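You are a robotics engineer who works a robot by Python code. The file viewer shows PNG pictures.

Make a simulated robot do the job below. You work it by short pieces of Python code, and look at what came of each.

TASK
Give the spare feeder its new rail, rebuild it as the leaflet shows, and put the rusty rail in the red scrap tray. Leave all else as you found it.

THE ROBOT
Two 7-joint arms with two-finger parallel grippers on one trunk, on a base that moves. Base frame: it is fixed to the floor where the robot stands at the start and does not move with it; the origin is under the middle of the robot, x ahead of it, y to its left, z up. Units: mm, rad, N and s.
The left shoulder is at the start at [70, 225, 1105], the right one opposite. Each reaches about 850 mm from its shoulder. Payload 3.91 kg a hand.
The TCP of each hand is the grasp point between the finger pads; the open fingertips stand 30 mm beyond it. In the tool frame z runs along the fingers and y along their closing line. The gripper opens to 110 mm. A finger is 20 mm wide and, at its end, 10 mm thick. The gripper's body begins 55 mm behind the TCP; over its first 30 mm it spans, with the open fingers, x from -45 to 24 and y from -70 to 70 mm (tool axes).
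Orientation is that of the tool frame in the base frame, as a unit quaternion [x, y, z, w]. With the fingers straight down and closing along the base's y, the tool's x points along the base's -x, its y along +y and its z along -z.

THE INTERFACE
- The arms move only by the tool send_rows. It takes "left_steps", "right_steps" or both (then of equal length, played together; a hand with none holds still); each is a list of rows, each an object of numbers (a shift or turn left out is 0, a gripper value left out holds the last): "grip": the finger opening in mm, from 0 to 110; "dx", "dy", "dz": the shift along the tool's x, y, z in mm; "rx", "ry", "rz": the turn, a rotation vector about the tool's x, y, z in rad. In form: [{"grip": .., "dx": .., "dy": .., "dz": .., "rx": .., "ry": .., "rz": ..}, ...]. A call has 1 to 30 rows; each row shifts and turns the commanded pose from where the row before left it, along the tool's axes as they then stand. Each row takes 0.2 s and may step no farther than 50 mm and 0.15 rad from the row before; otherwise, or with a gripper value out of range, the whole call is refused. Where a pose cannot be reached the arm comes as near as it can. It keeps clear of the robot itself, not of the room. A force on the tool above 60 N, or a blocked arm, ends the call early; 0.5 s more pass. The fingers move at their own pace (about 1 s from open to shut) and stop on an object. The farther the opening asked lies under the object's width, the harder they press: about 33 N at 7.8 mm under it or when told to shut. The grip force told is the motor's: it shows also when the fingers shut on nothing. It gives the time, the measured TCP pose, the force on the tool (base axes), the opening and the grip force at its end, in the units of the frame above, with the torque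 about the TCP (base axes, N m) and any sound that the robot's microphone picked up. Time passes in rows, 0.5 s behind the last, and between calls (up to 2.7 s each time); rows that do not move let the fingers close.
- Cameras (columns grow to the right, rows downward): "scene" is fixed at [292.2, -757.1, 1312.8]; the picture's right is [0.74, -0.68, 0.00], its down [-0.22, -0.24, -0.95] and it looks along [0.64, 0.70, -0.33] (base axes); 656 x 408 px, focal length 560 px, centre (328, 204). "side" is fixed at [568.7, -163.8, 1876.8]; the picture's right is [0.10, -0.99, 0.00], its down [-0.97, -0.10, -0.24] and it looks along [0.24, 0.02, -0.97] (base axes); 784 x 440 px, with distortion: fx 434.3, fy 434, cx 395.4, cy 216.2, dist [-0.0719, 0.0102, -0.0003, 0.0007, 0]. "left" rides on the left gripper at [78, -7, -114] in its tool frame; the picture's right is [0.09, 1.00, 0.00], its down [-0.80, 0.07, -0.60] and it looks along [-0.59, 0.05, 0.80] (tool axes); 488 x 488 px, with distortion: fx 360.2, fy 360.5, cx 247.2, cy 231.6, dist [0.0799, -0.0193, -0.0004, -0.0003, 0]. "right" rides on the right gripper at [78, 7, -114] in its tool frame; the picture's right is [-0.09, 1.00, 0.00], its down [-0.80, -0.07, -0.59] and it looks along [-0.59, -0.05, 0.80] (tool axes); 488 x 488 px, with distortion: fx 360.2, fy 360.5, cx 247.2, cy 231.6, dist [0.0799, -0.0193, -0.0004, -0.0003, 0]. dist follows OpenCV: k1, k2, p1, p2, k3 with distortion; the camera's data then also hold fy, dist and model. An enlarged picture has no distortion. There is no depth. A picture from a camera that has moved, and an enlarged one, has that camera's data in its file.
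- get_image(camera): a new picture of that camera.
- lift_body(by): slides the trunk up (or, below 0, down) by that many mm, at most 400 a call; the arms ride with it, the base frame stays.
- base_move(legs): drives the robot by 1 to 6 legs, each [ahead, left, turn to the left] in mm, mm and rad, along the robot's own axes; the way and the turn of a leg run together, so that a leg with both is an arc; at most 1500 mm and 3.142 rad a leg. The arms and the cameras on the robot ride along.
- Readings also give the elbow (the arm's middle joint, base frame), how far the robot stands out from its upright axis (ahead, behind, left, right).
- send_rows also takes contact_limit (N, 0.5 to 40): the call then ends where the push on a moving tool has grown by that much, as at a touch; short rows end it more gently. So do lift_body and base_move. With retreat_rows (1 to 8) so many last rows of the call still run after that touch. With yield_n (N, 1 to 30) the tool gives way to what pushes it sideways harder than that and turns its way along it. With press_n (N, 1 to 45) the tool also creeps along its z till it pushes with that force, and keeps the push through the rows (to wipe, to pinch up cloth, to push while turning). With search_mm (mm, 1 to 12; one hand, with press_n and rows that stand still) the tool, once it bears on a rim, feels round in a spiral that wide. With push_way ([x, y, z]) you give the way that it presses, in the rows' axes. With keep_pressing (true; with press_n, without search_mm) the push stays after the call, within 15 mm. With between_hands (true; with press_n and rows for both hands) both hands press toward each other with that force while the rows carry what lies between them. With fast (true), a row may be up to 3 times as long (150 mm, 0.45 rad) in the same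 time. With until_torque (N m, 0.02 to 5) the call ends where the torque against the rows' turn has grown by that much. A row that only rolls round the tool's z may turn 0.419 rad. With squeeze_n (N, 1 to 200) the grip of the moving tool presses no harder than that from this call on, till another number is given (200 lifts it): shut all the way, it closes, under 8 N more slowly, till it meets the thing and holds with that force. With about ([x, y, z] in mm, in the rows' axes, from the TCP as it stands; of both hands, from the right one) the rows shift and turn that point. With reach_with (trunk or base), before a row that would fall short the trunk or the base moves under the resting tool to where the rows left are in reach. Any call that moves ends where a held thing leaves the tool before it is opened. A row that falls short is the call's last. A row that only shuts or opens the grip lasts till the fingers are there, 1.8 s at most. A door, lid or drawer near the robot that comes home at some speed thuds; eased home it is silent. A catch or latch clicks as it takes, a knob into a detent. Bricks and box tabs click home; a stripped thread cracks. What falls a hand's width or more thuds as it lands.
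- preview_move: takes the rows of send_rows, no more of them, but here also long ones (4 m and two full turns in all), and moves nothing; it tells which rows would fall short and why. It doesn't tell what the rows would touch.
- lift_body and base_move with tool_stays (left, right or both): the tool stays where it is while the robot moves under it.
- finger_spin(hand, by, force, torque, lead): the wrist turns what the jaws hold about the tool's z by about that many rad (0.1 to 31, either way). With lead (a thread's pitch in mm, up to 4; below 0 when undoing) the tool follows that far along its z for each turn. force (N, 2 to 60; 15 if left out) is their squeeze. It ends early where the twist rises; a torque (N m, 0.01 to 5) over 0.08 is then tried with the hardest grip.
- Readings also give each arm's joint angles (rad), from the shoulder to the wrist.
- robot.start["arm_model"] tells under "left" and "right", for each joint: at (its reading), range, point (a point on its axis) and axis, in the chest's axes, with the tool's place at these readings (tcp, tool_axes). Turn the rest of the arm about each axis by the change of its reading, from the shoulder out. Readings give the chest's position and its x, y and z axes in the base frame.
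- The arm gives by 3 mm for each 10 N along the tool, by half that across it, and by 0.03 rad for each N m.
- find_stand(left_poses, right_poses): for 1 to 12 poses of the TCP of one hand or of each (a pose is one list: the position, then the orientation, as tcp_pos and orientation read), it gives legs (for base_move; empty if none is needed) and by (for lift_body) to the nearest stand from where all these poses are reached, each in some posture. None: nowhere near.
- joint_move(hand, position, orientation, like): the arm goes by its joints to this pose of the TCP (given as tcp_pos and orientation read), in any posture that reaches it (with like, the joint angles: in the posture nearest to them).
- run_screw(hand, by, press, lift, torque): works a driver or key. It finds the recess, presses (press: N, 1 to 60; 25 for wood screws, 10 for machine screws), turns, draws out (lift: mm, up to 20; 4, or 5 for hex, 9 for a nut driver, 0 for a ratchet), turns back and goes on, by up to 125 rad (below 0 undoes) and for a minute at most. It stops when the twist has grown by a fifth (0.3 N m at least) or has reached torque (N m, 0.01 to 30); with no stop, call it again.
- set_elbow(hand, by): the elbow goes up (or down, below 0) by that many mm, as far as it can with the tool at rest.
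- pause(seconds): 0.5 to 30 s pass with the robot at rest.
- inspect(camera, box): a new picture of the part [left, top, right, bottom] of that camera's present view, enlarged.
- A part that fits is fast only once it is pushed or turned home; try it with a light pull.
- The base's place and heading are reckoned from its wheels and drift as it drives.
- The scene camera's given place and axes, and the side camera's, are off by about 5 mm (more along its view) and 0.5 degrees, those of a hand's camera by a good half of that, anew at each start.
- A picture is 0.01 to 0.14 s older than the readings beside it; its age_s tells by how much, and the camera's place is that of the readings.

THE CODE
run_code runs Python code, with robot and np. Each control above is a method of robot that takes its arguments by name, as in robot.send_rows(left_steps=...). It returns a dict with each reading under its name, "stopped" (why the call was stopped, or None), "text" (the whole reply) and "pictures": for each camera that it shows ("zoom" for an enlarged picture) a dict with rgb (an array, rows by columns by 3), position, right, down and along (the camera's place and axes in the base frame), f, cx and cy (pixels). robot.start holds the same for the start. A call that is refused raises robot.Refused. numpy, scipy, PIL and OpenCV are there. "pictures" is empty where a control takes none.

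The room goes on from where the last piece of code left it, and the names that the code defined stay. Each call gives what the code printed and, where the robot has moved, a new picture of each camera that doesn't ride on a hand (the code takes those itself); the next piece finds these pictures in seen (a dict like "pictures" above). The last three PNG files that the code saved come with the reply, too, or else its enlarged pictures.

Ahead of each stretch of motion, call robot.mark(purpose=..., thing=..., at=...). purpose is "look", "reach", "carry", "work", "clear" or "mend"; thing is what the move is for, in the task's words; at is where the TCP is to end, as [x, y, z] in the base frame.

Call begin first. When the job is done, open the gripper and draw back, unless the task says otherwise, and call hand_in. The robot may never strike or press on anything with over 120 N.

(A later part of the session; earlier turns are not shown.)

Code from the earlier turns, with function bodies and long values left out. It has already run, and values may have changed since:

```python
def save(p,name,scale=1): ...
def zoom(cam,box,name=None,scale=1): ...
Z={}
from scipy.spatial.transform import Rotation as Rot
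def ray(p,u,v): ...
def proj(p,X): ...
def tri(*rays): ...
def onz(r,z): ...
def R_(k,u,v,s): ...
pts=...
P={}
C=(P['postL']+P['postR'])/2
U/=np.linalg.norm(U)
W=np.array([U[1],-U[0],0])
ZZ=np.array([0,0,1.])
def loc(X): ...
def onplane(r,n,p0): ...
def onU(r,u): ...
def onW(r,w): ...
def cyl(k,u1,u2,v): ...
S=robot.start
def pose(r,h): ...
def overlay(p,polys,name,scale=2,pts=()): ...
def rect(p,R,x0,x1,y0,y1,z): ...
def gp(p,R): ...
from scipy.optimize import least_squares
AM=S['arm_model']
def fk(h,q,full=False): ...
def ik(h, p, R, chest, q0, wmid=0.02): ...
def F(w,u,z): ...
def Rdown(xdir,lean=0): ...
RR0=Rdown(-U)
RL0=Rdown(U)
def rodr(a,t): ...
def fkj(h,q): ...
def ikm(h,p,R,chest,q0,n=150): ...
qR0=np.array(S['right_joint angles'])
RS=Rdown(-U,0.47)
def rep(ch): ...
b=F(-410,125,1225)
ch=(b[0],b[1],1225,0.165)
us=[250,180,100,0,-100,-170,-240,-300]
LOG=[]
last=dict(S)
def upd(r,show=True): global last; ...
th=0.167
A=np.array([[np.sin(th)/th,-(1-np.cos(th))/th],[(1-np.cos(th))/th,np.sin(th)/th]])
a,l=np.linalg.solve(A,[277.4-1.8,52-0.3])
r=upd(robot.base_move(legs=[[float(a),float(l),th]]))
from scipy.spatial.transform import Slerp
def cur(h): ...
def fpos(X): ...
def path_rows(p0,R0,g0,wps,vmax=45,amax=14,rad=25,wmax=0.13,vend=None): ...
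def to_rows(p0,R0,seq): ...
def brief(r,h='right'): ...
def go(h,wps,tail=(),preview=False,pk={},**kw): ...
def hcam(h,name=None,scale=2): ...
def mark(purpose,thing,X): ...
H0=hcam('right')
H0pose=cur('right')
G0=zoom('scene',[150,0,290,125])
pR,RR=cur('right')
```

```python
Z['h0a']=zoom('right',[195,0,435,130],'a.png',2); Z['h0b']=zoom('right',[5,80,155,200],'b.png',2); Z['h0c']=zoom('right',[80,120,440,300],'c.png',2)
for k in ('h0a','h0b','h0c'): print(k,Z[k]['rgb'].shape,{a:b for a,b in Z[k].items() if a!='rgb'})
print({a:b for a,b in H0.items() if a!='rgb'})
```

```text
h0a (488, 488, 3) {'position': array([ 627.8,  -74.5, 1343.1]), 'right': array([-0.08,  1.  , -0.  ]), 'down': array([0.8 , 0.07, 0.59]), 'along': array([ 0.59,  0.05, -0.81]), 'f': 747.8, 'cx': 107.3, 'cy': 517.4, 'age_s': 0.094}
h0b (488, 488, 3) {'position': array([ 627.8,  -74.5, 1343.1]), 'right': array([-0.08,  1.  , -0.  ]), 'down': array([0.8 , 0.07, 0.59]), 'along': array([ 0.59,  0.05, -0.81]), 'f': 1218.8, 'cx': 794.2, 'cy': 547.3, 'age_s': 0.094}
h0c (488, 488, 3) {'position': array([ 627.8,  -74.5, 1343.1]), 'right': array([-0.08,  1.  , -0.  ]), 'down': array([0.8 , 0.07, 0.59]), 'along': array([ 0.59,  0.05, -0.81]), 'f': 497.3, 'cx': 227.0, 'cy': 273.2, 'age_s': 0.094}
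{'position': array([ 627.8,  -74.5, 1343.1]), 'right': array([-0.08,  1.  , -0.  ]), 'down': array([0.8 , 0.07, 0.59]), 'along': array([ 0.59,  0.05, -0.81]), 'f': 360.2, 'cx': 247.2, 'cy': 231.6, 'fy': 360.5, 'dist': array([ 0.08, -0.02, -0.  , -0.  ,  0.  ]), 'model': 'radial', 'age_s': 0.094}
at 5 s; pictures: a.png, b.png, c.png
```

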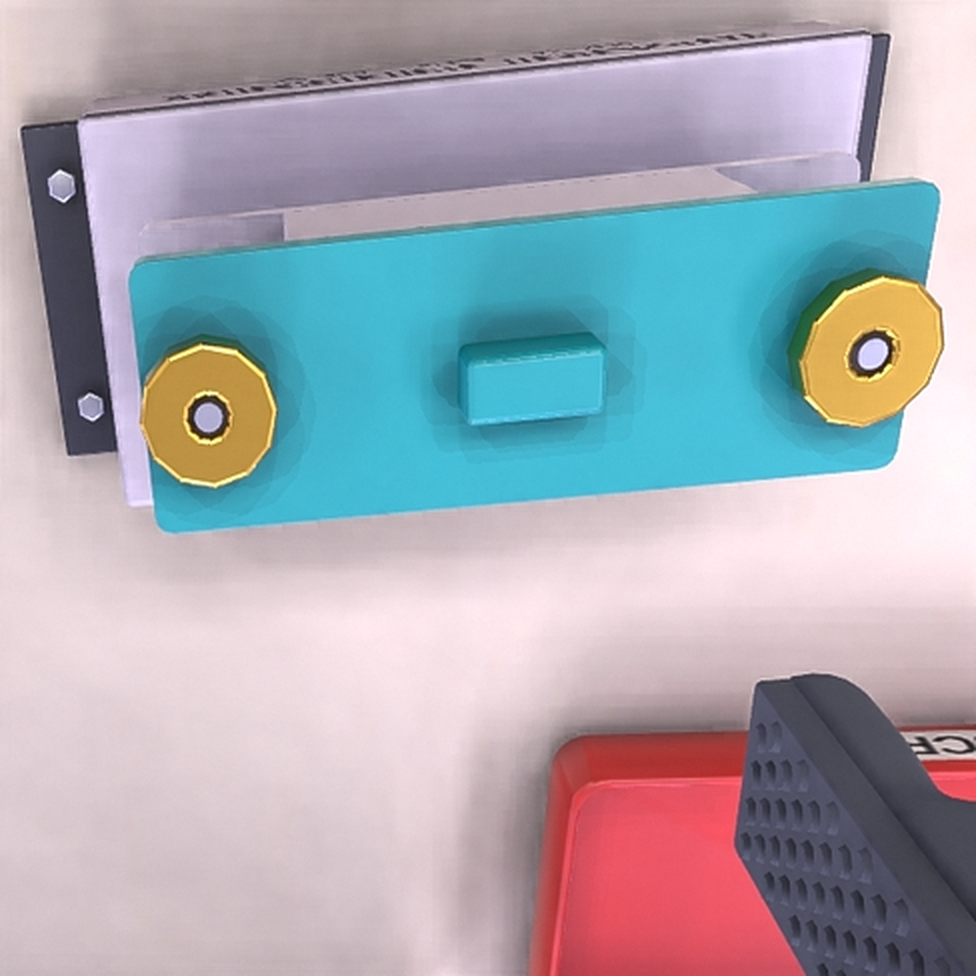

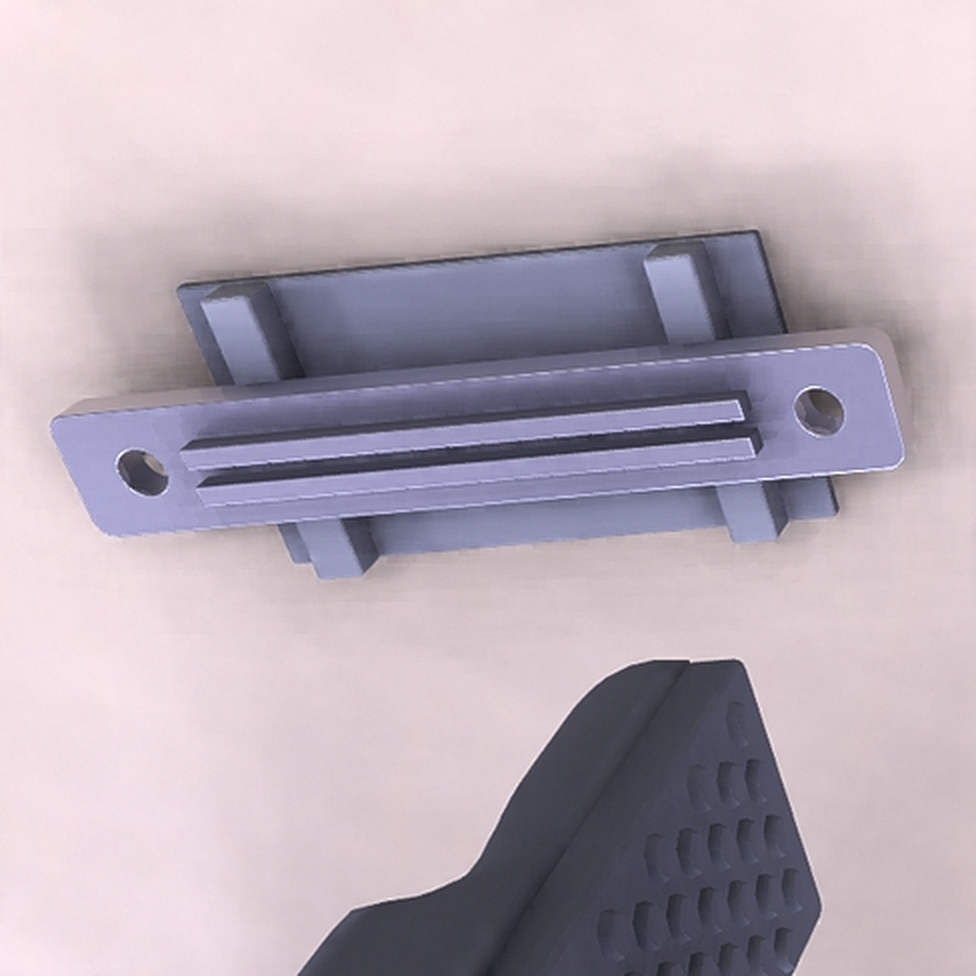

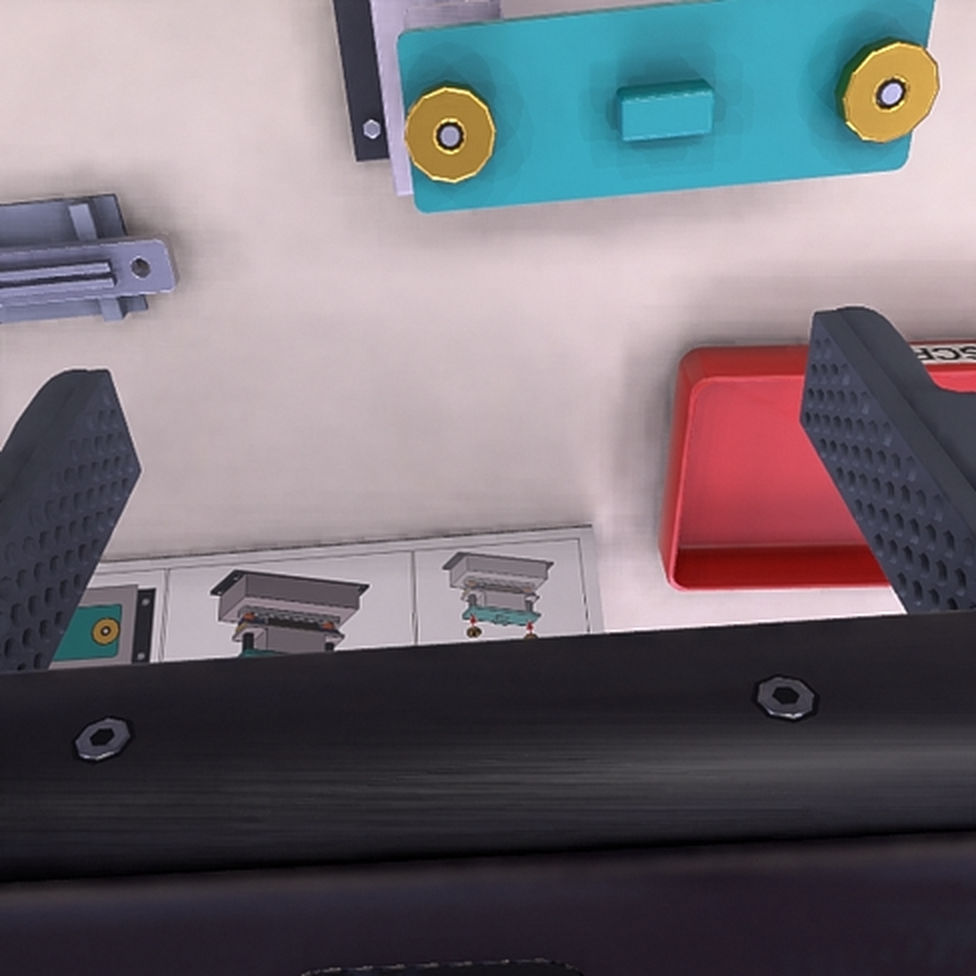

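```python
def pair_fit(r1,r2,D=140):
    from scipy.optimize import brentq
    z=brentq(lambda z:np.linalg.norm(onz(r1,z)-onz(r2,z))-D,700,1100); return onz(r1,z),onz(r2,z)
a,b=pair_fit(R_('h0a',209,418,2),R_('h0a',873,353,2)); print(loc(a),loc(b))
c,d=pair_fit(R_('h0b',142,473,2),R_('h0b',819,412,2)); print(loc(c),loc(d))
# fingertip corners in tool frame
p0,R0=H0pose
for k,u,v,y in [('h0c',108,370,-54.9),('h0c',141,470,-54.9),('h0c',814,313,54.9),('h0c',800,421,54.9)]:
    o,dd=R_(k,u,v,2); o=R0.inv().apply(o-p0); dd=R0.inv().apply(dd); print(o+dd*(30-o[2])/dd[2], o+dd*(y-o[1])/dd[1])
mark('reach',"spare feeder's right nut",F(0,-69,1026))
r=go('right',[dict(p=F(-1,-69,1068),R=RR0,g=50)])
H1=hcam('right','a.png'); H1pose=cur('right')
Z['h1a']=zoom('right',[130,90,370,300],'b.png',2)
G1=zoom('scene',[170,120,290,250]); pR,RR=cur('right'); save(G1,'c.png',2)
```

```text
[  -1.81  -66.23 1005.12] [  -3.24   73.77 1005.12]
[  80.61 -365.79  872.14] [  79.43 -225.79  872.14]
[ 13.74 -55.71  30.  ] [ 14.63 -54.9   28.08]
[ -4.91 -55.59  30.  ] [ -3.94 -54.9   28.36]
[13.67 54.17 30.  ] [12.69 54.9  32.11]
[-5.13 54.27 30.  ] [-6.2  54.9  31.81]
t=9.1 right wuz=[  -3.7   -69.25 1067.3 ] lean(w,u)=(-0.001,0.004) x.W=0.001 F(w,u,z)=[-0.56  0.3   0.  ] T=[-0.01 -0.01 -0.01] open=50.9 gf=0.0 marg=0.26(j5)  ["right joints allow a turn about the tool's z of: [1.745, -4.363]"]
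at 9 s; pictures: scene, side, a.png, b.png, c.png
```

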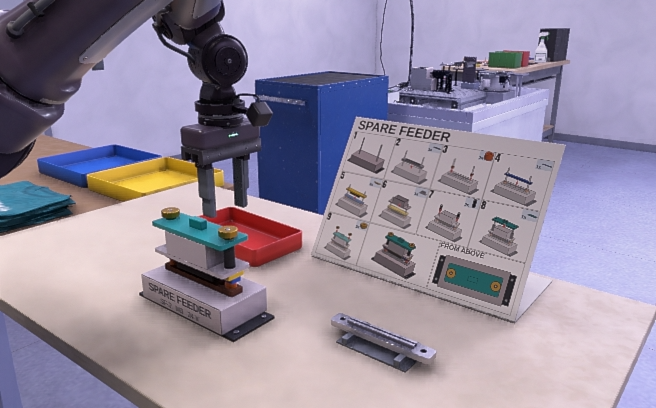

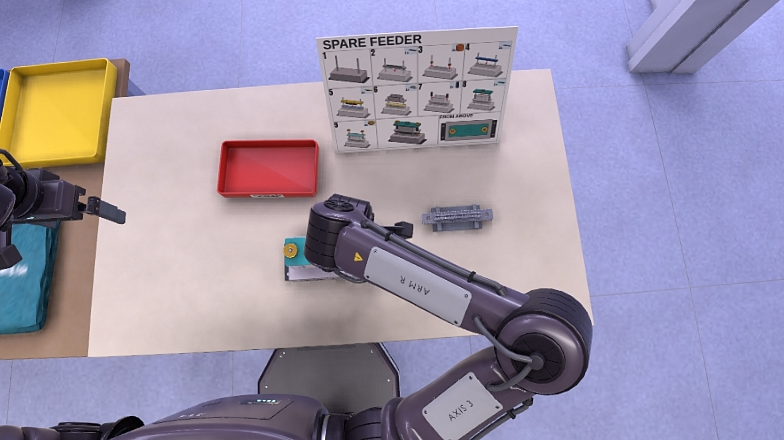

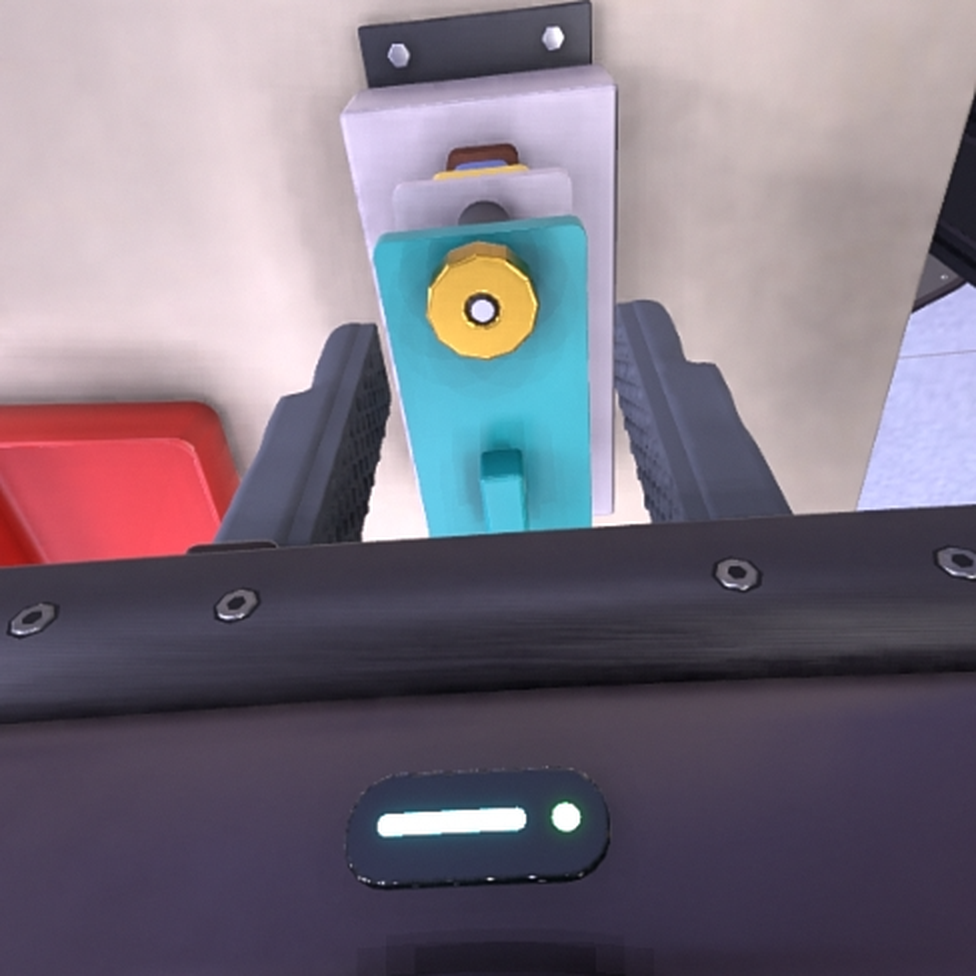

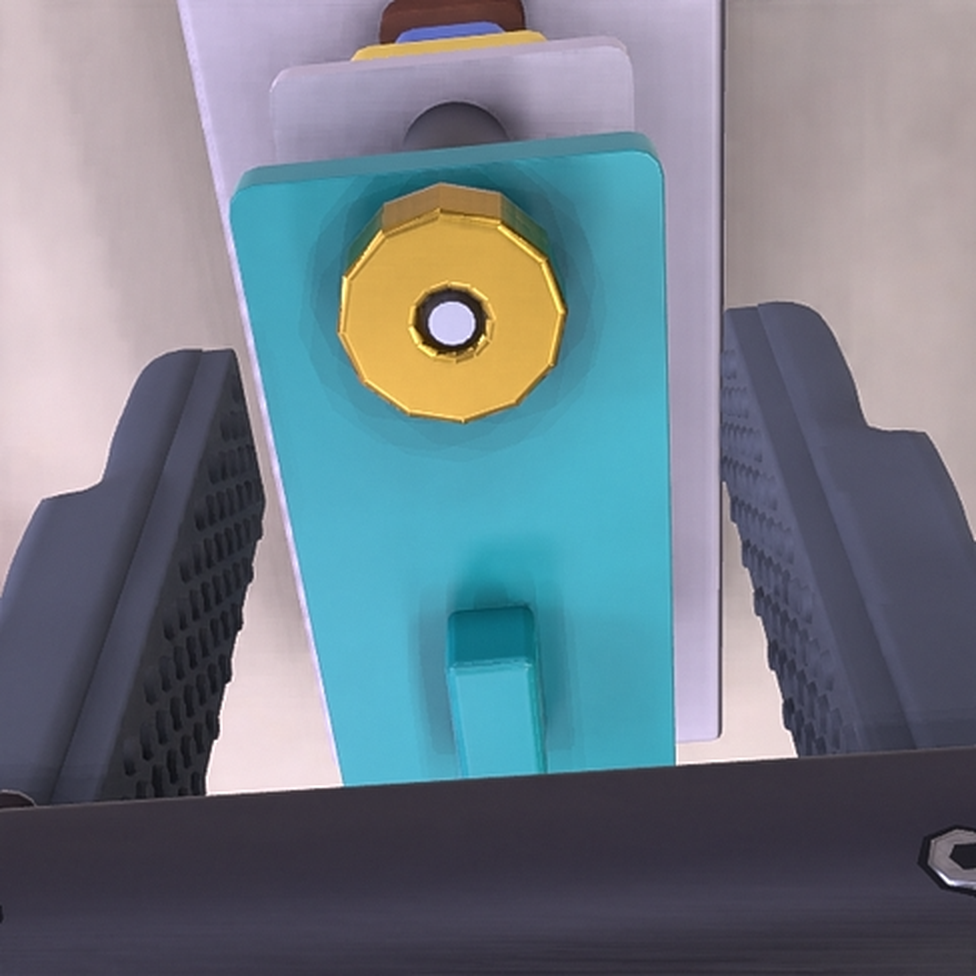

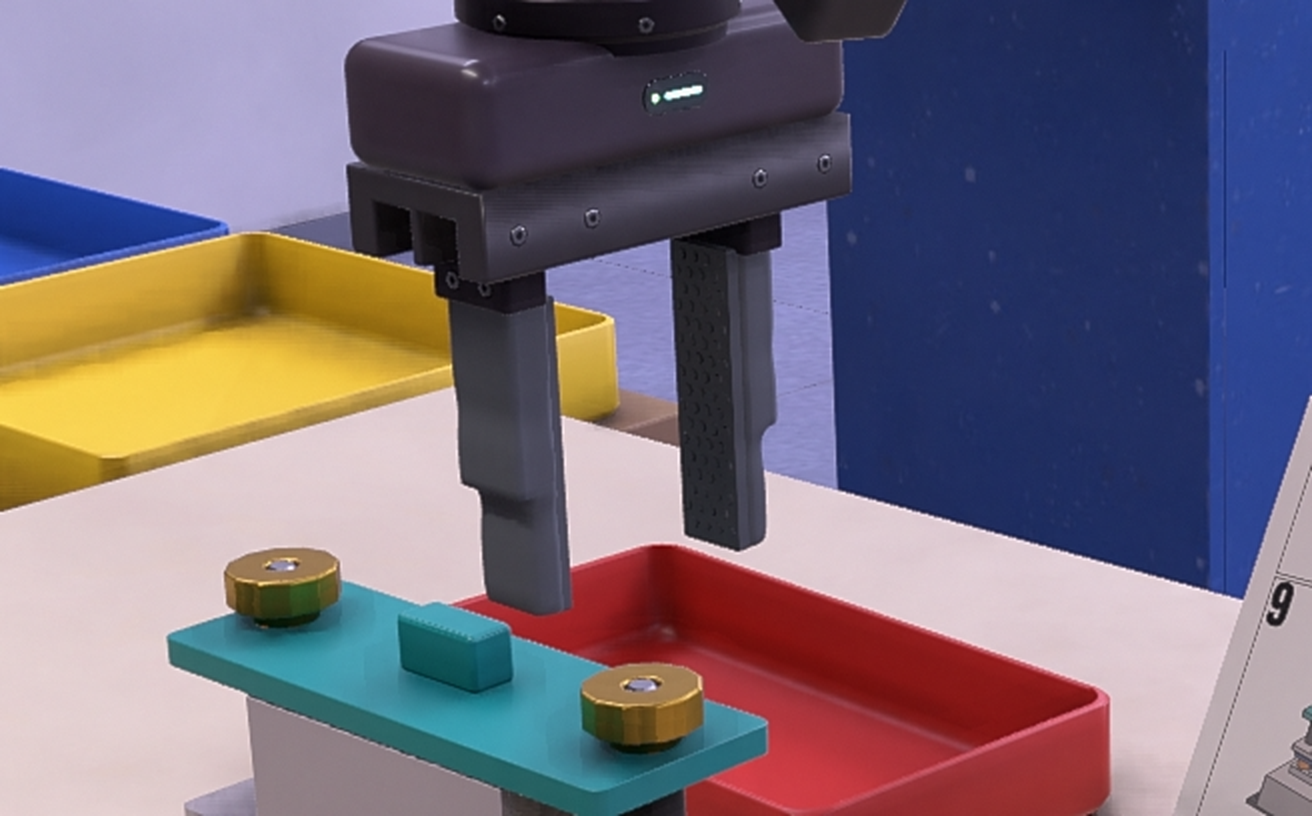

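```python
Z['h1b']=zoom('right',[170,0,320,100],'a.png',2); Z['h1c']=zoom('right',[160,130,340,230],'b.png',2)
Z['G0']=G0;Z['G1']=G1
Z['G1b']=zoom('scene',[190,180,260,245],'c.png',2)
```

```text
at 9 s; pictures: a.png, b.png, c.png
```

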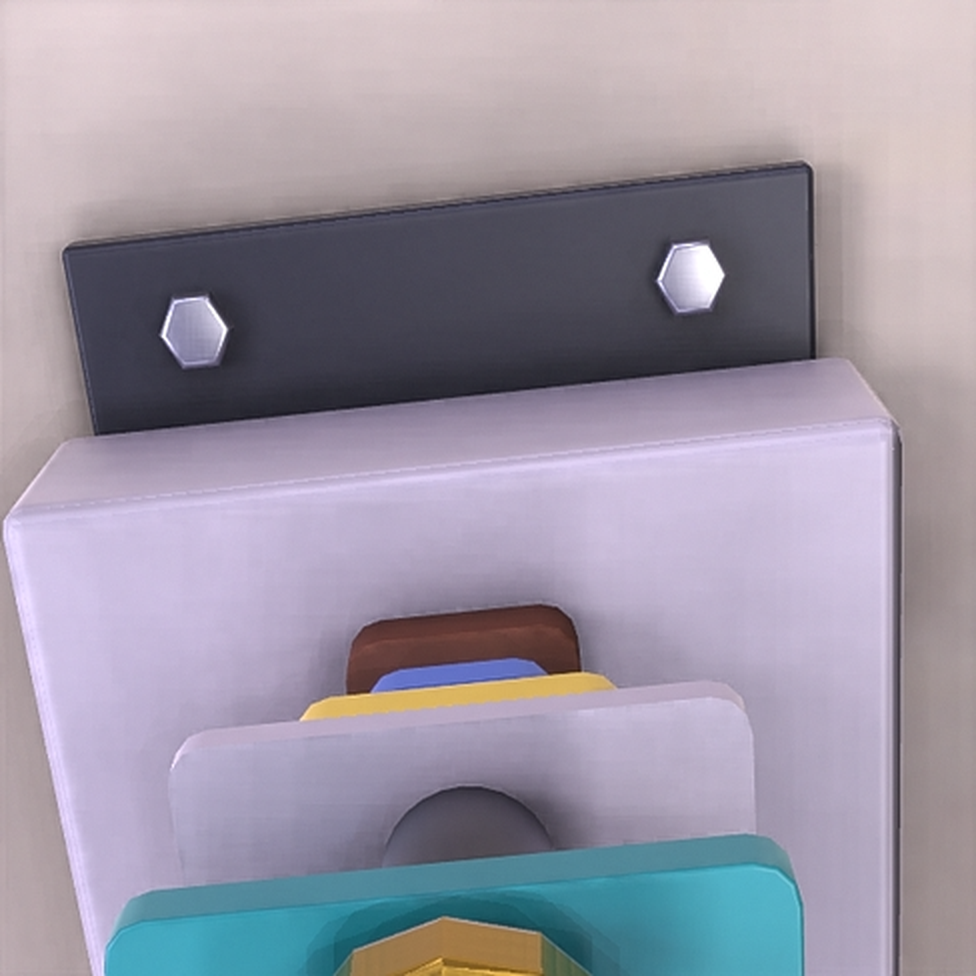

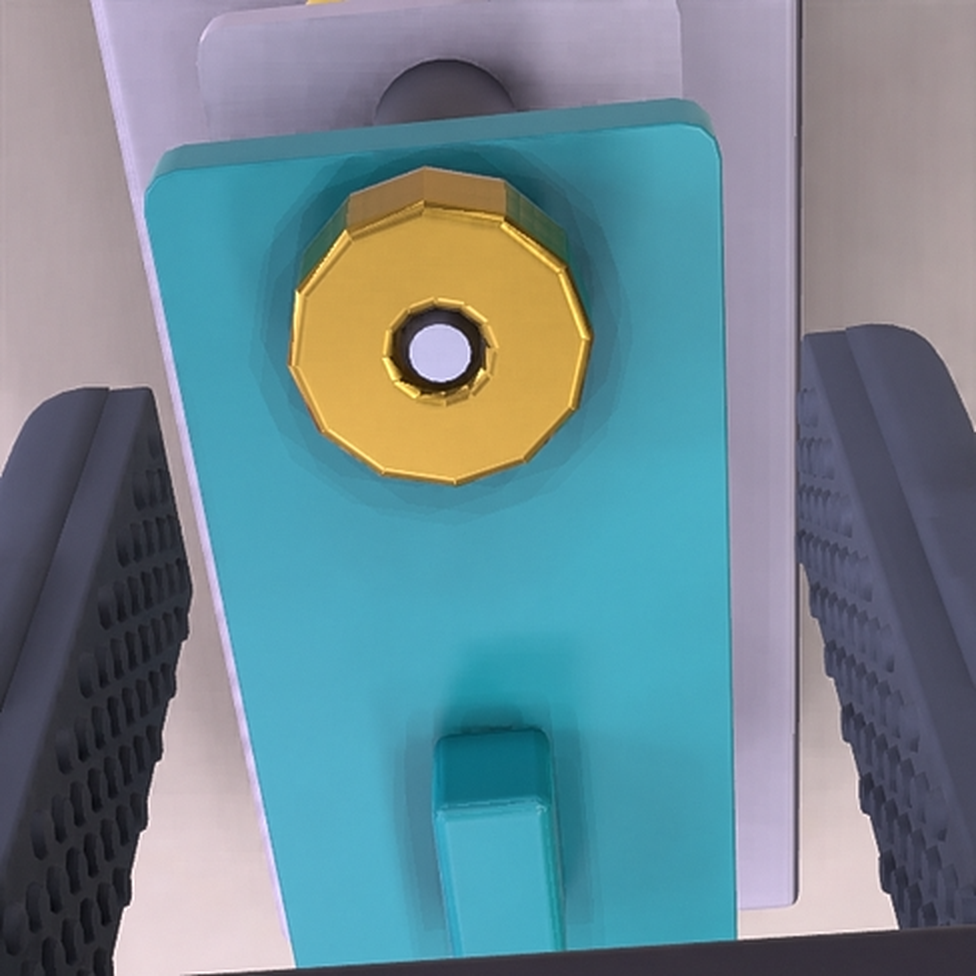

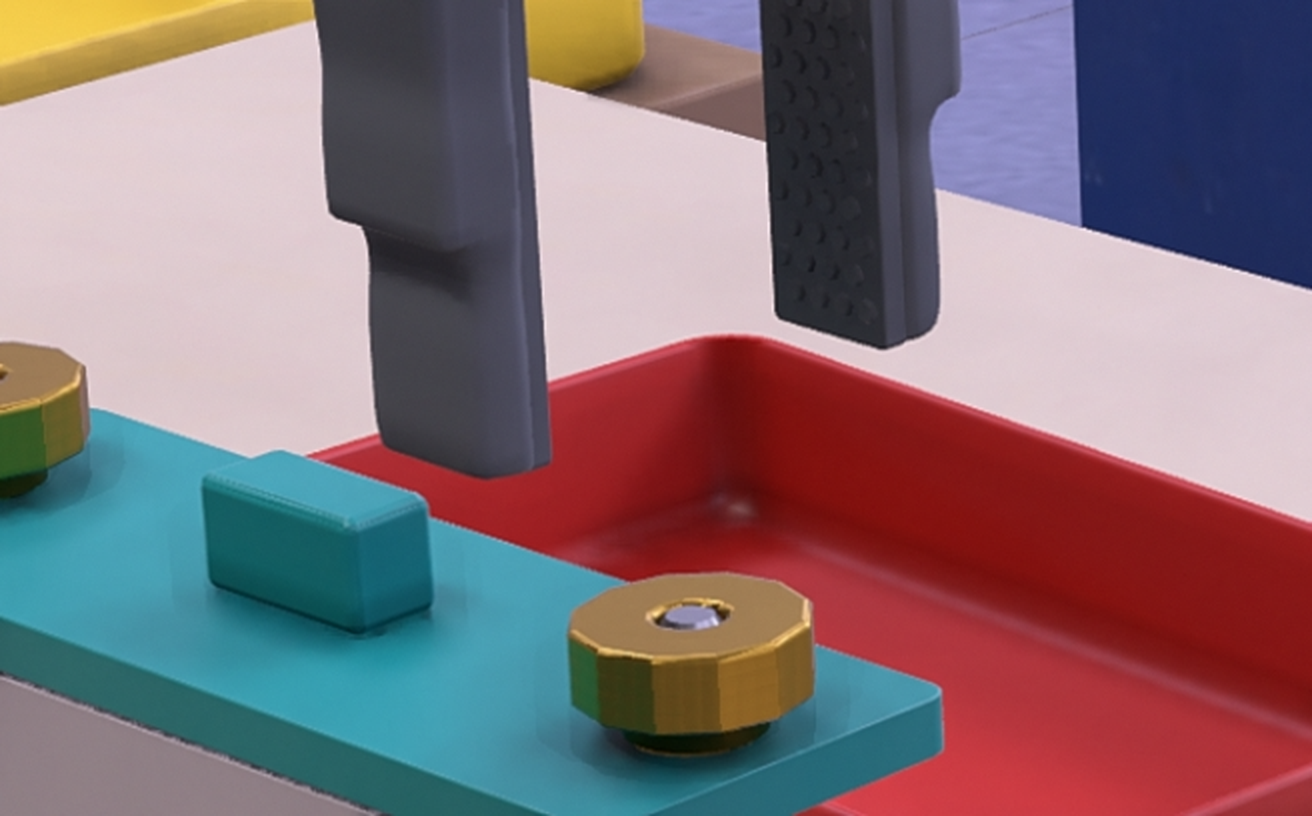

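```python
C0=C.copy();U0=U.copy();W0=W.copy()
POSES={'h0':H0pose,'h1':H1pose}
# obs: (picture key, cam, pose key or None, point spec, u, v, scale, sigma_px_scaled)
OBS=[]
def ob(k,cam,pk,pt,u,v,s=2,sg=2.0): OBS.append((k,cam,pk,pt,u/s,v/s,sg/s))
for n in ('postL','postR','bolt1','bolt2','holeL','holeR'):
    a,b=pts[n]; ob(a[0],'scene',None,n,*a[1:]); ob(b[0],'side',None,n,*b[1:])
ob('h0a','right','h0','postR',209,418);ob('h0a','right','h0','postL',873,353);ob('h0a','right','h0','bolt1',61,186);ob('h0a','right','h0','bolt2',90,406)
ob('h0b','right','h0','holeR',142,473);ob('h0b','right','h0','holeL',819,412)
ob('h1c','right','h1','postR',440,352);ob('h1b','right','h1','bolt2',195,332);ob('h1b','right','h1','bolt1',691,278)
ob('G1b','scene',None,'postR',689,615)
fw=9.5
for k,pk,u,v,x,y in [('h0c','h0',108,370,1,-54.9),('h0c','h0',141,470,-1,-54.9),('h0c','h0',814,313,1,54.9),('h0c','h0',800,421,-1,54.9),
   ('h1c','h1',151,388,1,-25.3),('h1c','h1',193,588,-1,-25.3),('h1c','h1',803,335,1,25.3),('h1c','h1',797,535,-1,25.3)]: ob(k,'right',pk,('fin',pk,x,y),u,v,2,4)
for k,pk,u,v,x,y in [('G0','h0',423,647,1,54.9),('G0','h0',492,638,-1,54.9),('G0','h0',770,695,1,-54.9),('G1b','h1',778,318,-1,-25.3),('G1b','h1',884,349,1,-25.3),('G1b','h1',551,463,1,25.3)]: ob(k,'scene',None,('fin',pk,x,y),u,v,2,3)
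def camfix(p,cam,prm,tp=None,dtp=None):
    q=dict(p); d=prm[cam]
    M=np.c_[p['right'],p['down'],p['along']]; o=np.array(p['position'],float)
    o=o+M@d[:3]; M=M@Rot.from_rotvec(d[3:]).as_matrix()
    if dtp is not None:
        r=Rot.from_rotvec(dtp[3:]).as_matrix(); o=tp[0]+dtp[:3]+r@(o-tp[0]); M=r@M
    q['position']=o;q['right'],q['down'],q['along']=M.T; return q
def unpack(x):
    prm={'scene':x[0:6],'side':x[6:12],'right':x[12:18],'f':x[18:23],'n':x[23:27],'fin':x[27:30],'b':x[30:32]}
    for i,k in enumerate(POSES): prm[k]=x[32+6*i:38+6*i]
    return prm
def point(pt,prm):
    f=prm['f']; c=np.array([f[0],f[1],0]); w=np.array([np.cos(f[2]),np.sin(f[2]),0]); u=np.array([-w[1],w[0],0])
    if isinstance(pt,tuple):
        _,pk,x,y=pt; p,R=POSES[pk]; d=prm[pk]; fn=prm['fin']
        return p+d[:3]+(Rot.from_rotvec(d[3:])*R).apply([x*fn[0],y+np.sign(y)*fn[1],fn[2]])
    if pt=='postL': return c+70*u+ZZ*f[3]
    if pt=='postR': return c-70*u+ZZ*f[3]
    if pt=='bolt1': return c-prm['b'][0]*u-prm['b'][1]*w+ZZ*f[4]
    if pt=='bolt2': return c-prm['b'][0]*u+prm['b'][1]*w+ZZ*f[4]
    n=prm['n']; s=70 if pt=='holeL' else -70
    return np.array([n[0]-s*np.sin(n[2]),n[1]+s*np.cos(n[2]),n[3]])
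def resid(x,show=False):
    prm=unpack(x); res=[]
    for k,cam,pk,pt,u,v,sg in OBS:
        q=camfix(Z[k],cam,prm,POSES.get(pk),prm.get(pk)); e=(proj(q,point(pt,prm))-[u,v])/sg; res+=list(e)
        if show and np.abs(e).max()>1.2: print(k,pt,e)
    for c in('scene','side'): res+=list(prm[c]/[5,5,8,.009,.009,.009])
    res+=list(prm['right']/[2.5,2.5,3,.005,.005,.005])
    res+=list((prm['fin']-[9.7,0,30])/[.5,.5,.5])
    for k in POSES: res+=list(prm[k]/[1,1,1,.002,.002,.002])
    return np.array(res)
def solve(x0):
    s=least_squares(resid,x0,x_scale='jac'); cov=np.linalg.inv(s.jac.T@s.jac); prm=unpack(s.x); sd=unpack(np.sqrt(np.diag(cov)))
    resid(s.x,True); print('cost',s.cost*2,len(s.fun))
    with np.printoptions(precision=4):
        for k in prm: print(k,prm[k],'+-',sd[k])
    return s.x,prm
x0=np.r_[np.zeros(18),702,-4,0.165,1005,858,831,-286,0.165,872,9.7,0,30,110,30,np.zeros(12)]
XS,PRM=solve(x0)
print(loc(point('postR',PRM)),loc(point('postL',PRM)))
```

```text
h0c ('fin', 'h0', 1, -54.9) [4.57 1.99]
h0c ('fin', 'h0', -1, -54.9) [3.98 1.47]
h0c ('fin', 'h0', 1, 54.9) [3.41 1.75]
h0c ('fin', 'h0', -1, 54.9) [3.14 1.01]
h1c ('fin', 'h1', 1, -25.3) [-1.38 -0.41]
h1c ('fin', 'h1', -1, -25.3) [-1.86 -0.88]
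h1c ('fin', 'h1', 1, 25.3) [-2.34 -0.5 ]
h1c ('fin', 'h1', -1, 25.3) [-1.35  0.68]
cost 101.3170350174992 105
scene [ 2.5522 -2.0978 -3.5707  0.0056 -0.0064 -0.0046] +- [2.551  2.2555 1.9698 0.0026 0.003  0.0018]
side [-0.8897 -2.4136 -4.1461 -0.0011 -0.0029 -0.002 ] +- [3.2253 2.8767 2.0185 0.0029 0.0033 0.0033]
right [-1.5957  3.0888 -0.7372  0.0015  0.0008  0.0018] +- [0.4323 0.4666 0.8257 0.0021 0.0025 0.0023]
f [ 701.1371   -0.567     0.1704 1006.8371  858.3094] +- [0.7805 0.7836 0.0032 0.9345 1.1406]
n [ 831.1078 -282.7149    0.1712  873.1736] +- [1.0767 1.043  0.0039 1.2761]
fin [ 9.3608  0.8584 30.1441] +- [0.1422 0.1633 0.4898]
b [110.2972  29.957 ] +- [0.3579 0.1428]
h0 [ 0.1672  0.7543 -0.6068  0.0007  0.     -0.0005] +- [0.7405 0.7738 0.7419 0.0017 0.0018 0.0018]
h1 [-0.2994 -0.7099  0.4233 -0.0006 -0.0012 -0.0003] +- [0.74   0.7756 0.7475 0.0018 0.0017 0.0019]
[  -0.26  -66.32 1006.84] [  -1.06   73.67 1006.84]
at 9 s; pictures: none, as the robot has not moved
```

```python
def mount(p,tp):
    M=np.c_[p['right'],p['down'],p['along']]; return tp[1].inv().apply(p['position']-tp[0]), tp[1].inv().as_matrix()@M
with np.printoptions(precision=4):
    print(mount(S['pictures']['right'],pose(S,'right'))); print(mount(S['pictures']['left'],pose(S,'left')))
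    print(mount(H0,H0pose)); print(mount(H1,H1pose)); print(mount(Z['h1c'],H1pose))
r=robot.get_image(camera='right'); print(r.keys(), r['text']); print(r['pictures']['right']['position'],H1['position'])
print(last['right_tcp_pos'],last['right_orientation'],last['right_joint angles'],last['chest position'],last['chest axes'])
def fkw(h,r):
    p,R=fk(h,r[h+'_joint angles']); A=np.array(r['chest axes']).T; return A@p+np.array(r['chest position'])
for r in [S]+LOG: print(np.array(r['right_tcp_pos']),fkw('right',r)-r['right_tcp_pos'],np.array(r['left_tcp_pos']),fkw('left',r)-r['left_tcp_pos'],r['chest position'])
```

```text
(array([  78.0276,    7.0276, -113.7303]), array([[-0.0873, -0.8012, -0.5918],
       [ 0.9962, -0.0691, -0.0534],
       [ 0.0019, -0.5942,  0.8043]]))
(array([  77.1299,   -7.6701, -114.8615]), array([[ 0.0885, -0.8002, -0.5932],
       [ 0.9961,  0.0719,  0.0516],
       [ 0.0014, -0.5955,  0.8034]]))
(array([  79.6362,    4.6335, -112.9333]), array([[-0.0868, -0.8013, -0.592 ],
       [ 0.9962, -0.0708, -0.0503],
       [-0.0016, -0.5941,  0.8044]]))
(array([  78.0179,    7.7751, -114.032 ]), array([[-0.0863, -0.8022, -0.5908],
       [ 0.9962, -0.0698, -0.0509],
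       [-0.0004, -0.593 ,  0.8052]]))
(array([  78.0179,    7.7751, -114.032 ]), array([[-0.0863, -0.8022, -0.5908],
       [ 0.9962, -0.0698, -0.0509],
       [-0.0004, -0.593 ,  0.8052]]))
dict_keys(['stopped', 'text', 'taken', 'pictures']) taken
[ 715.5 -151.7 1181. ] [ 715.5 -151.7 1181. ]
[710.1, -73.0, 1067.3] [0.763, -0.646, -0.002, -0.001] [2.492, 0.749, -2.278, 2.15, -1.21, 0.522, 1.267] [281.9, 51.6, 1225.2] [[0.9857, 0.1684, -0.0034], [-0.1684, 0.9857, 0.0001], [0.0034, 0.0005, 1.0]]
[ 401.5 -189.6 1109.3] [-4.45  1.05  1.84] [ 439.3  233.4 1127.7] [-3.6   0.27  3.15] [3.1, 0.6, 1105.2]
[ 401.3 -188.4 1228.1] [-2.96  0.58  1.38] [ 440.8  231.2 1248.1] [-3.82  2.16  1.07] [4.8, 0.7, 1224.0]
[ 706.9  -66.2 1230. ] [-5.05 -1.45  0.54] [ 673.6  355.1 1248.4] [-4.88 -0.8   1.11] [282.2, 51.9, 1224.8]
[ 710.1  -73.  1067.3] [-3.7  -0.82  1.9 ] [ 673.3  354.7 1248.7] [-4.58 -0.99  1.76] [281.9, 51.6, 1225.2]
at 9 s; pictures: none, as the robot has not moved
```

```python
def nomM(s):
    a=np.radians(5)*s; b=np.arctan2(0.5936,0.8048)
    M=np.c_[[0,1,0],[-np.cos(b),0,-np.sin(b)],[-np.sin(b),0,np.cos(b)]]
    return Rot.from_euler('z',a).as_matrix()@M
MN={'right':(np.array([77.8,6.8,-114.]),nomM(1)),'left':(np.array([77.8,-6.8,-114.]),nomM(-1))}
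def pose_from_pic(p,h):
    M=np.c_[p['right'],p['down'],p['along']]; R=Rot.from_matrix(M@MN[h][1].T); return np.array(p['position'])-R.apply(MN[h][0]),R
def avgpose(*ps): return np.mean([p for p,R in ps],0),Rot.concatenate([R for p,R in ps]).mean()
POSES={'h0':avgpose(H0pose,pose_from_pic(H0,'right')),'h1':avgpose(H1pose,pose_from_pic(H1,'right'))}
def camfix(p,cam,prm,tp=None,dtp=None):
    q=dict(p); d=prm[cam]
    if cam in MN:
        o,M=MN[cam]; o=o+M@d[:3]; M=M@Rot.from_rotvec(d[3:]).as_matrix()
        if tp is not None:
            R=tp[1] if dtp is None else Rot.from_rotvec(dtp[3:])*tp[1]; t=tp[0]+(0 if dtp is None else dtp[:3])
            o=t+R.apply(o); M=R.as_matrix()@M
    else:
        M=np.c_[p['right'],p['down'],p['along']]; o=np.array(p['position'],float)
        o=o+M@d[:3]; M=M@Rot.from_rotvec(d[3:]).as_matrix()
    q['position']=o;q['right'],q['down'],q['along']=M.T; return q
XS,PRM=solve(XS)
print(loc(point('postR',PRM)),loc(point('postL',PRM)), loc(POSES['h1'][0]+PRM['h1'][:3]))
```

```text
h1c ('fin', 'h1', -1, 25.3) [0.54 1.28]
cost 12.848221751976059 105
scene [ 1.9771 -1.9823 -2.0208  0.0055 -0.0062 -0.005 ] +- [2.5416 2.2492 1.9653 0.0026 0.003  0.0018]
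side [-0.9419 -2.3032 -3.6167 -0.0008 -0.0033 -0.0011] +- [3.2263 2.8782 2.0155 0.0029 0.0033 0.0033]
right [-0.8949  2.3348  0.2606  0.0013 -0.0005  0.0022] +- [0.4287 0.4643 0.8248 0.0021 0.0025 0.0023]
f [ 701.4602   -0.0769    0.1699 1006.4187  858.1178] +- [0.781  0.7838 0.0032 0.9349 1.141 ]
n [ 831.0379 -282.1637    0.1704  873.267 ] +- [1.0748 1.0422 0.0039 1.2749]
fin [ 9.3209  0.695  30.0898] +- [0.1414 0.1629 0.4898]
b [110.1821  29.8847] +- [0.357  0.1425]
h0 [-0.1826  0.2557 -0.4644  0.0006 -0.     -0.0003] +- [0.7404 0.7737 0.7417 0.0017 0.0018 0.0018]
h1 [ 0.0554 -0.2444  0.3022 -0.0006 -0.0003 -0.0004] +- [0.74   0.7757 0.7475 0.0018 0.0017 0.0019]
[   0.1   -65.89 1006.42] [  -0.63   74.1  1006.42] [  -4.23  -69.65 1067.59]
at 9 s; pictures: none, as the robot has not moved
```

```python
def setframe(f):
    global C,U,W,RR0,RL0,RS
    C=np.array([f[0],f[1],0.]);W=np.array([np.cos(f[2]),np.sin(f[2]),0]);U=np.array([-W[1],W[0],0]);RR0=Rdown(-U);RL0=Rdown(U);RS=Rdown(-U,0.47)
setframe(PRM['f']); ZT=PRM['f'][3]
def fx(k,cam='scene'): return camfix(Z[k] if isinstance(k,str) else k,cam,PRM)
for n,(k,u,v) in {'lid top':('s1',900,549),'lid bot':('s1',903,606),'hop top':('s2',925,447),'hop bot':('s2',927,491),'yel bot':('s2',995,512),'blue bot':('s2',1040,548),'rail top':('s2',1030,645),'rail bot':('s2',1033,709)}.items():
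    print(n,onU(ray(fx(k),u/2,v/2),-85))
print('table',onU(ray(fx('s3'),892/2,733/2),-120),onU(ray(fx('s3'),892/2,709/2),-120))
print('new rail',loc(point('holeL',PRM)),loc(point('holeR',PRM)))
EST={'right':(POSES['h1'][0]+PRM['h1'][:3],Rot.from_rotvec(PRM['h1'][3:])*POSES['h1'][1]),'left':avgpose(cur('left'),pose(LOG[1],'left'))}
VAR={'right':0.1,'left':0.5}
def fuse(h,tp,var):
    p,R=EST[h]; k=VAR[h]/(VAR[h]+var); EST[h]=(p+k*(tp[0]-p),R*Rot.from_rotvec(k*(R.inv()*tp[1]).as_rotvec())); VAR[h]*=(1-k)
def after(h,r,pred=None,dist=0):
    upd(r); m=pose(r,h)
    if pred is None or r['stopped'] or np.linalg.norm(pred[0]-m[0])>5: EST[h]=m;VAR[h]=0.7
    else: EST[h]=pred; VAR[h]+=0.03+(0.005*dist)**2; fuse(h,m,0.7)
    brief(r,h); 
    if pred is not None: print('   pred',loc(pred[0]),'est',loc(EST[h][0]))
def go(h,wps,tail=(),preview=False,pk={},**kw):
    p0,R0=EST[h]; seq=path_rows(p0,R0,None,wps,**pk); rows=to_rows(p0,R0,seq)+list(tail)
    if preview:
        print(len(rows),'rows:',robot.preview_move(**{h+'_steps':rows[:30]})['text']); return
    assert len(rows)<=30,len(rows)
    r=robot.send_rows(**{h+'_steps':rows},**kw)
    pred=None if ('press_n' in kw or 'yield_n' in kw) else seq[-1][:2]
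    after(h,r,pred,np.linalg.norm(seq[-1][0]-p0)); return r
NPIC=[0]
def look(h,box=None,name=None,scale=2,fz=True):
    p=robot.get_image(camera=h)['pictures'][h] if box is None else robot.inspect(camera=h,box=box)['pictures']['zoom']
    if fz and look.t.get(h)!=last['time_s']:
        fuse(h,pose_from_pic(p,h),0.7); look.t[h]=last['time_s']
    if name: save(p,name,scale)
    return p
look.t={}
def wcam(p,h='right'): return camfix(p,h,PRM,EST[h])
def tcam(p,h='right'): return camfix(p,h,PRM)
def circ(c,r,n=40): return [np.array(c)+r*(np.cos(a)*W+np.sin(a)*U) for a in np.linspace(0,2*np.pi,n+1)]
mark('reach',"spare feeder's right nut",F(0,-70,1024.5))
r=go('right',[dict(p=F(0,-70,1045),R=RR0,g=42,v=20),dict(p=F(0,-70,1024.5),v=12)],pk=dict(rad=8))
p=look('right',[160,130,340,280]); Z['h2']=p
overlay(wcam(p),[(circ(F(0,-70,ZT),3),'red'),(circ(F(0,-70,ZT-0.5),15),'red')],'a.png',2)
Z['G2']=zoom('scene',[190,195,260,255],'b.png',2)
```

```text
lid top [-25.24 -85.   991.23]
lid bot [-25.33 -85.   983.64]
hop top [-24.77 -85.   942.97]
hop bot [-24.89 -85.   936.91]
yel bot [-13.96 -85.   929.72]
blue bot [ -6.78 -85.   921.81]
rail top [ -9.4  -85.   908.98]
rail bot [ -9.51 -85.   899.81]
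table [ -45.02 -120.    850.48] [ -44.72 -120.    854.89]
new rail [  79.97 -229.94  873.27] [  80.04 -369.94  873.27]
t=10.4 right wuz=[   0.64  -70.45 1025.1 ] lean(w,u)=(-0.004,0.005) x.W=-0.004 F(w,u,z)=[ 0.15  0.28 -0.4 ] T=[ 0.01  0.04 -0.01] open=41.5 gf=0.0 marg=0.28(j5)  ["right joints allow a turn about the tool's z of: [1.745, -4.363]"]
   pred [   0.   -70.  1024.5] est [   0.13  -70.09 1024.62]
at 10 s; pictures: scene, side, a.png, b.png
```

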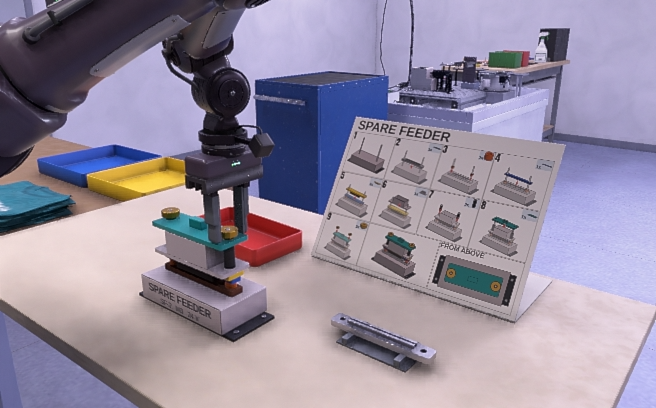

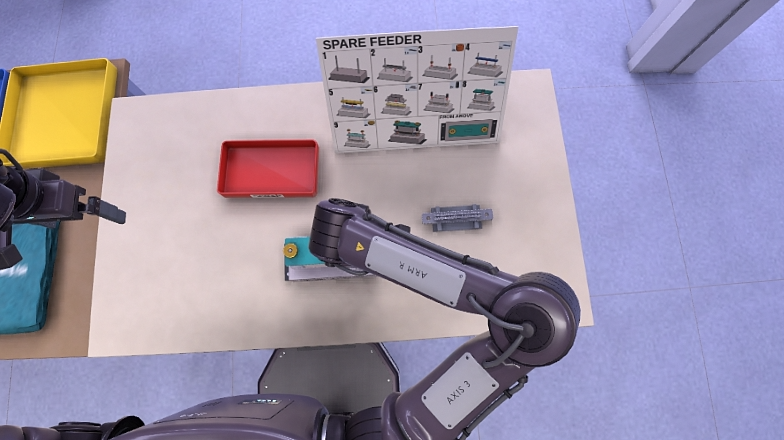

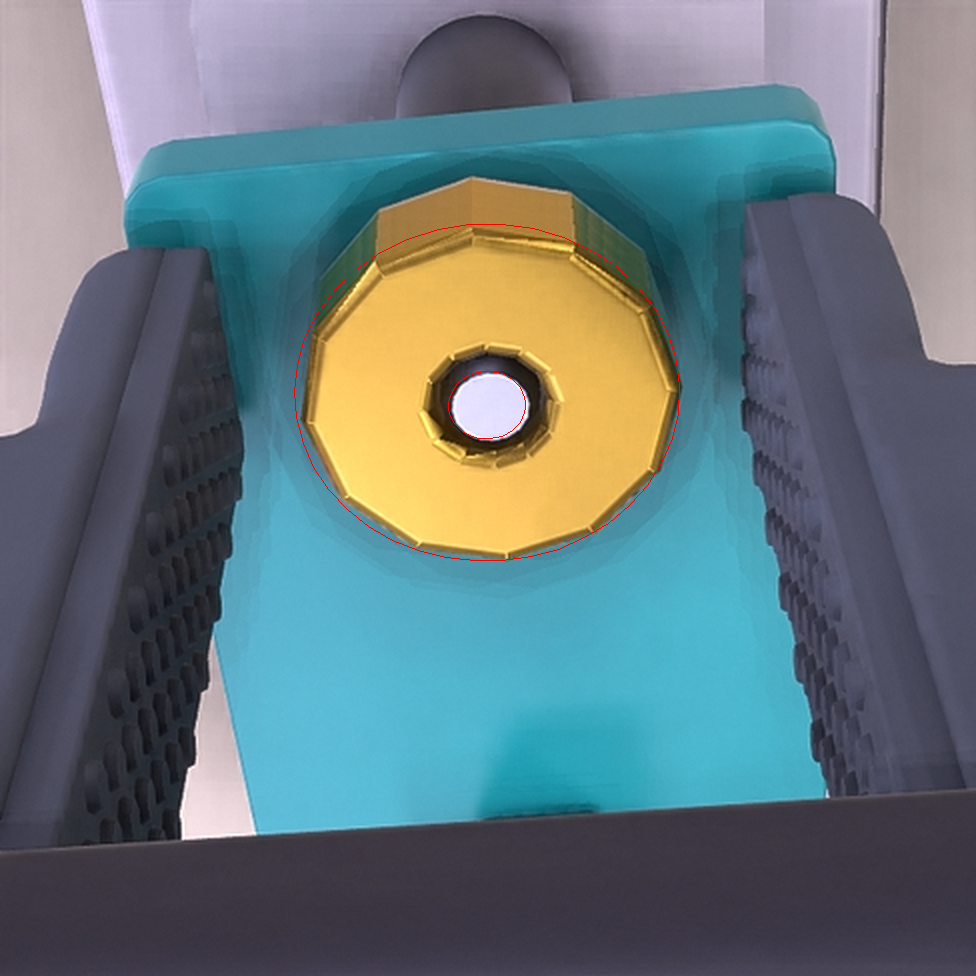

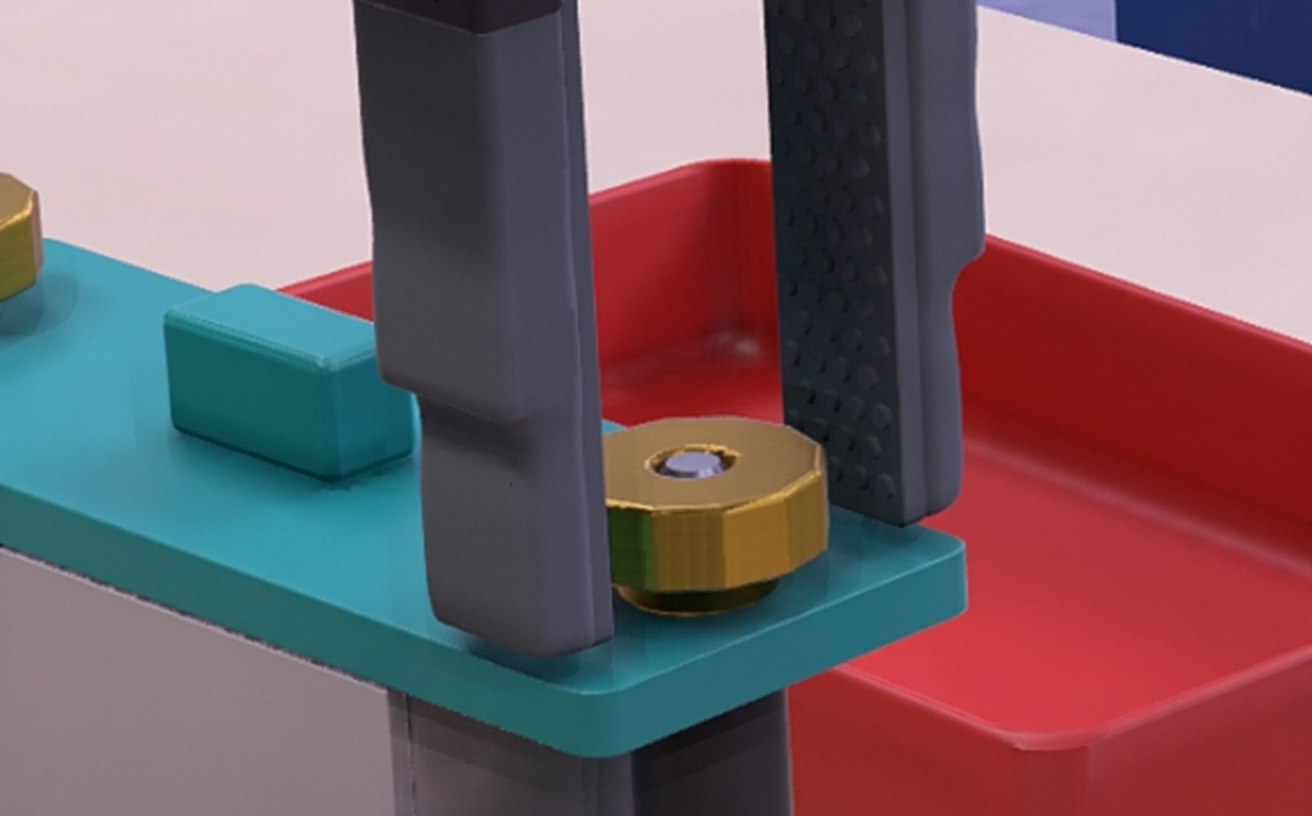

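```python
mark('work',"spare feeder's right nut",F(0,-70,1026))
r=robot.finger_spin(hand='right',by=-6.28,force=15,torque=1.0,lead=-1.25); after('right',r)
p=look('right',[160,130,340,280]); Z['h3']=p
overlay(wcam(p),[(circ(F(0,-70,ZT),3),'red'),(circ(F(0,-70,ZT-0.5),15),'red')],'a.png',2)
Z['G3']=zoom('scene',[190,195,260,255],'b.png',2)
```

```text
t=33.6 right wuz=[   1.54  -70.5  1027.7 ] lean(w,u)=(0.001,-0.002) x.W=0.009 F(w,u,z)=[-0.33  0.46 -0.3 ] T=[ 0.04  0.   -0.01] open=45.7 gf=0.0 marg=0.20(j5)  ['fingers rolled: -6.283', 'strokes: 3']
at 34 s; pictures: scene, side, a.png, b.png
```

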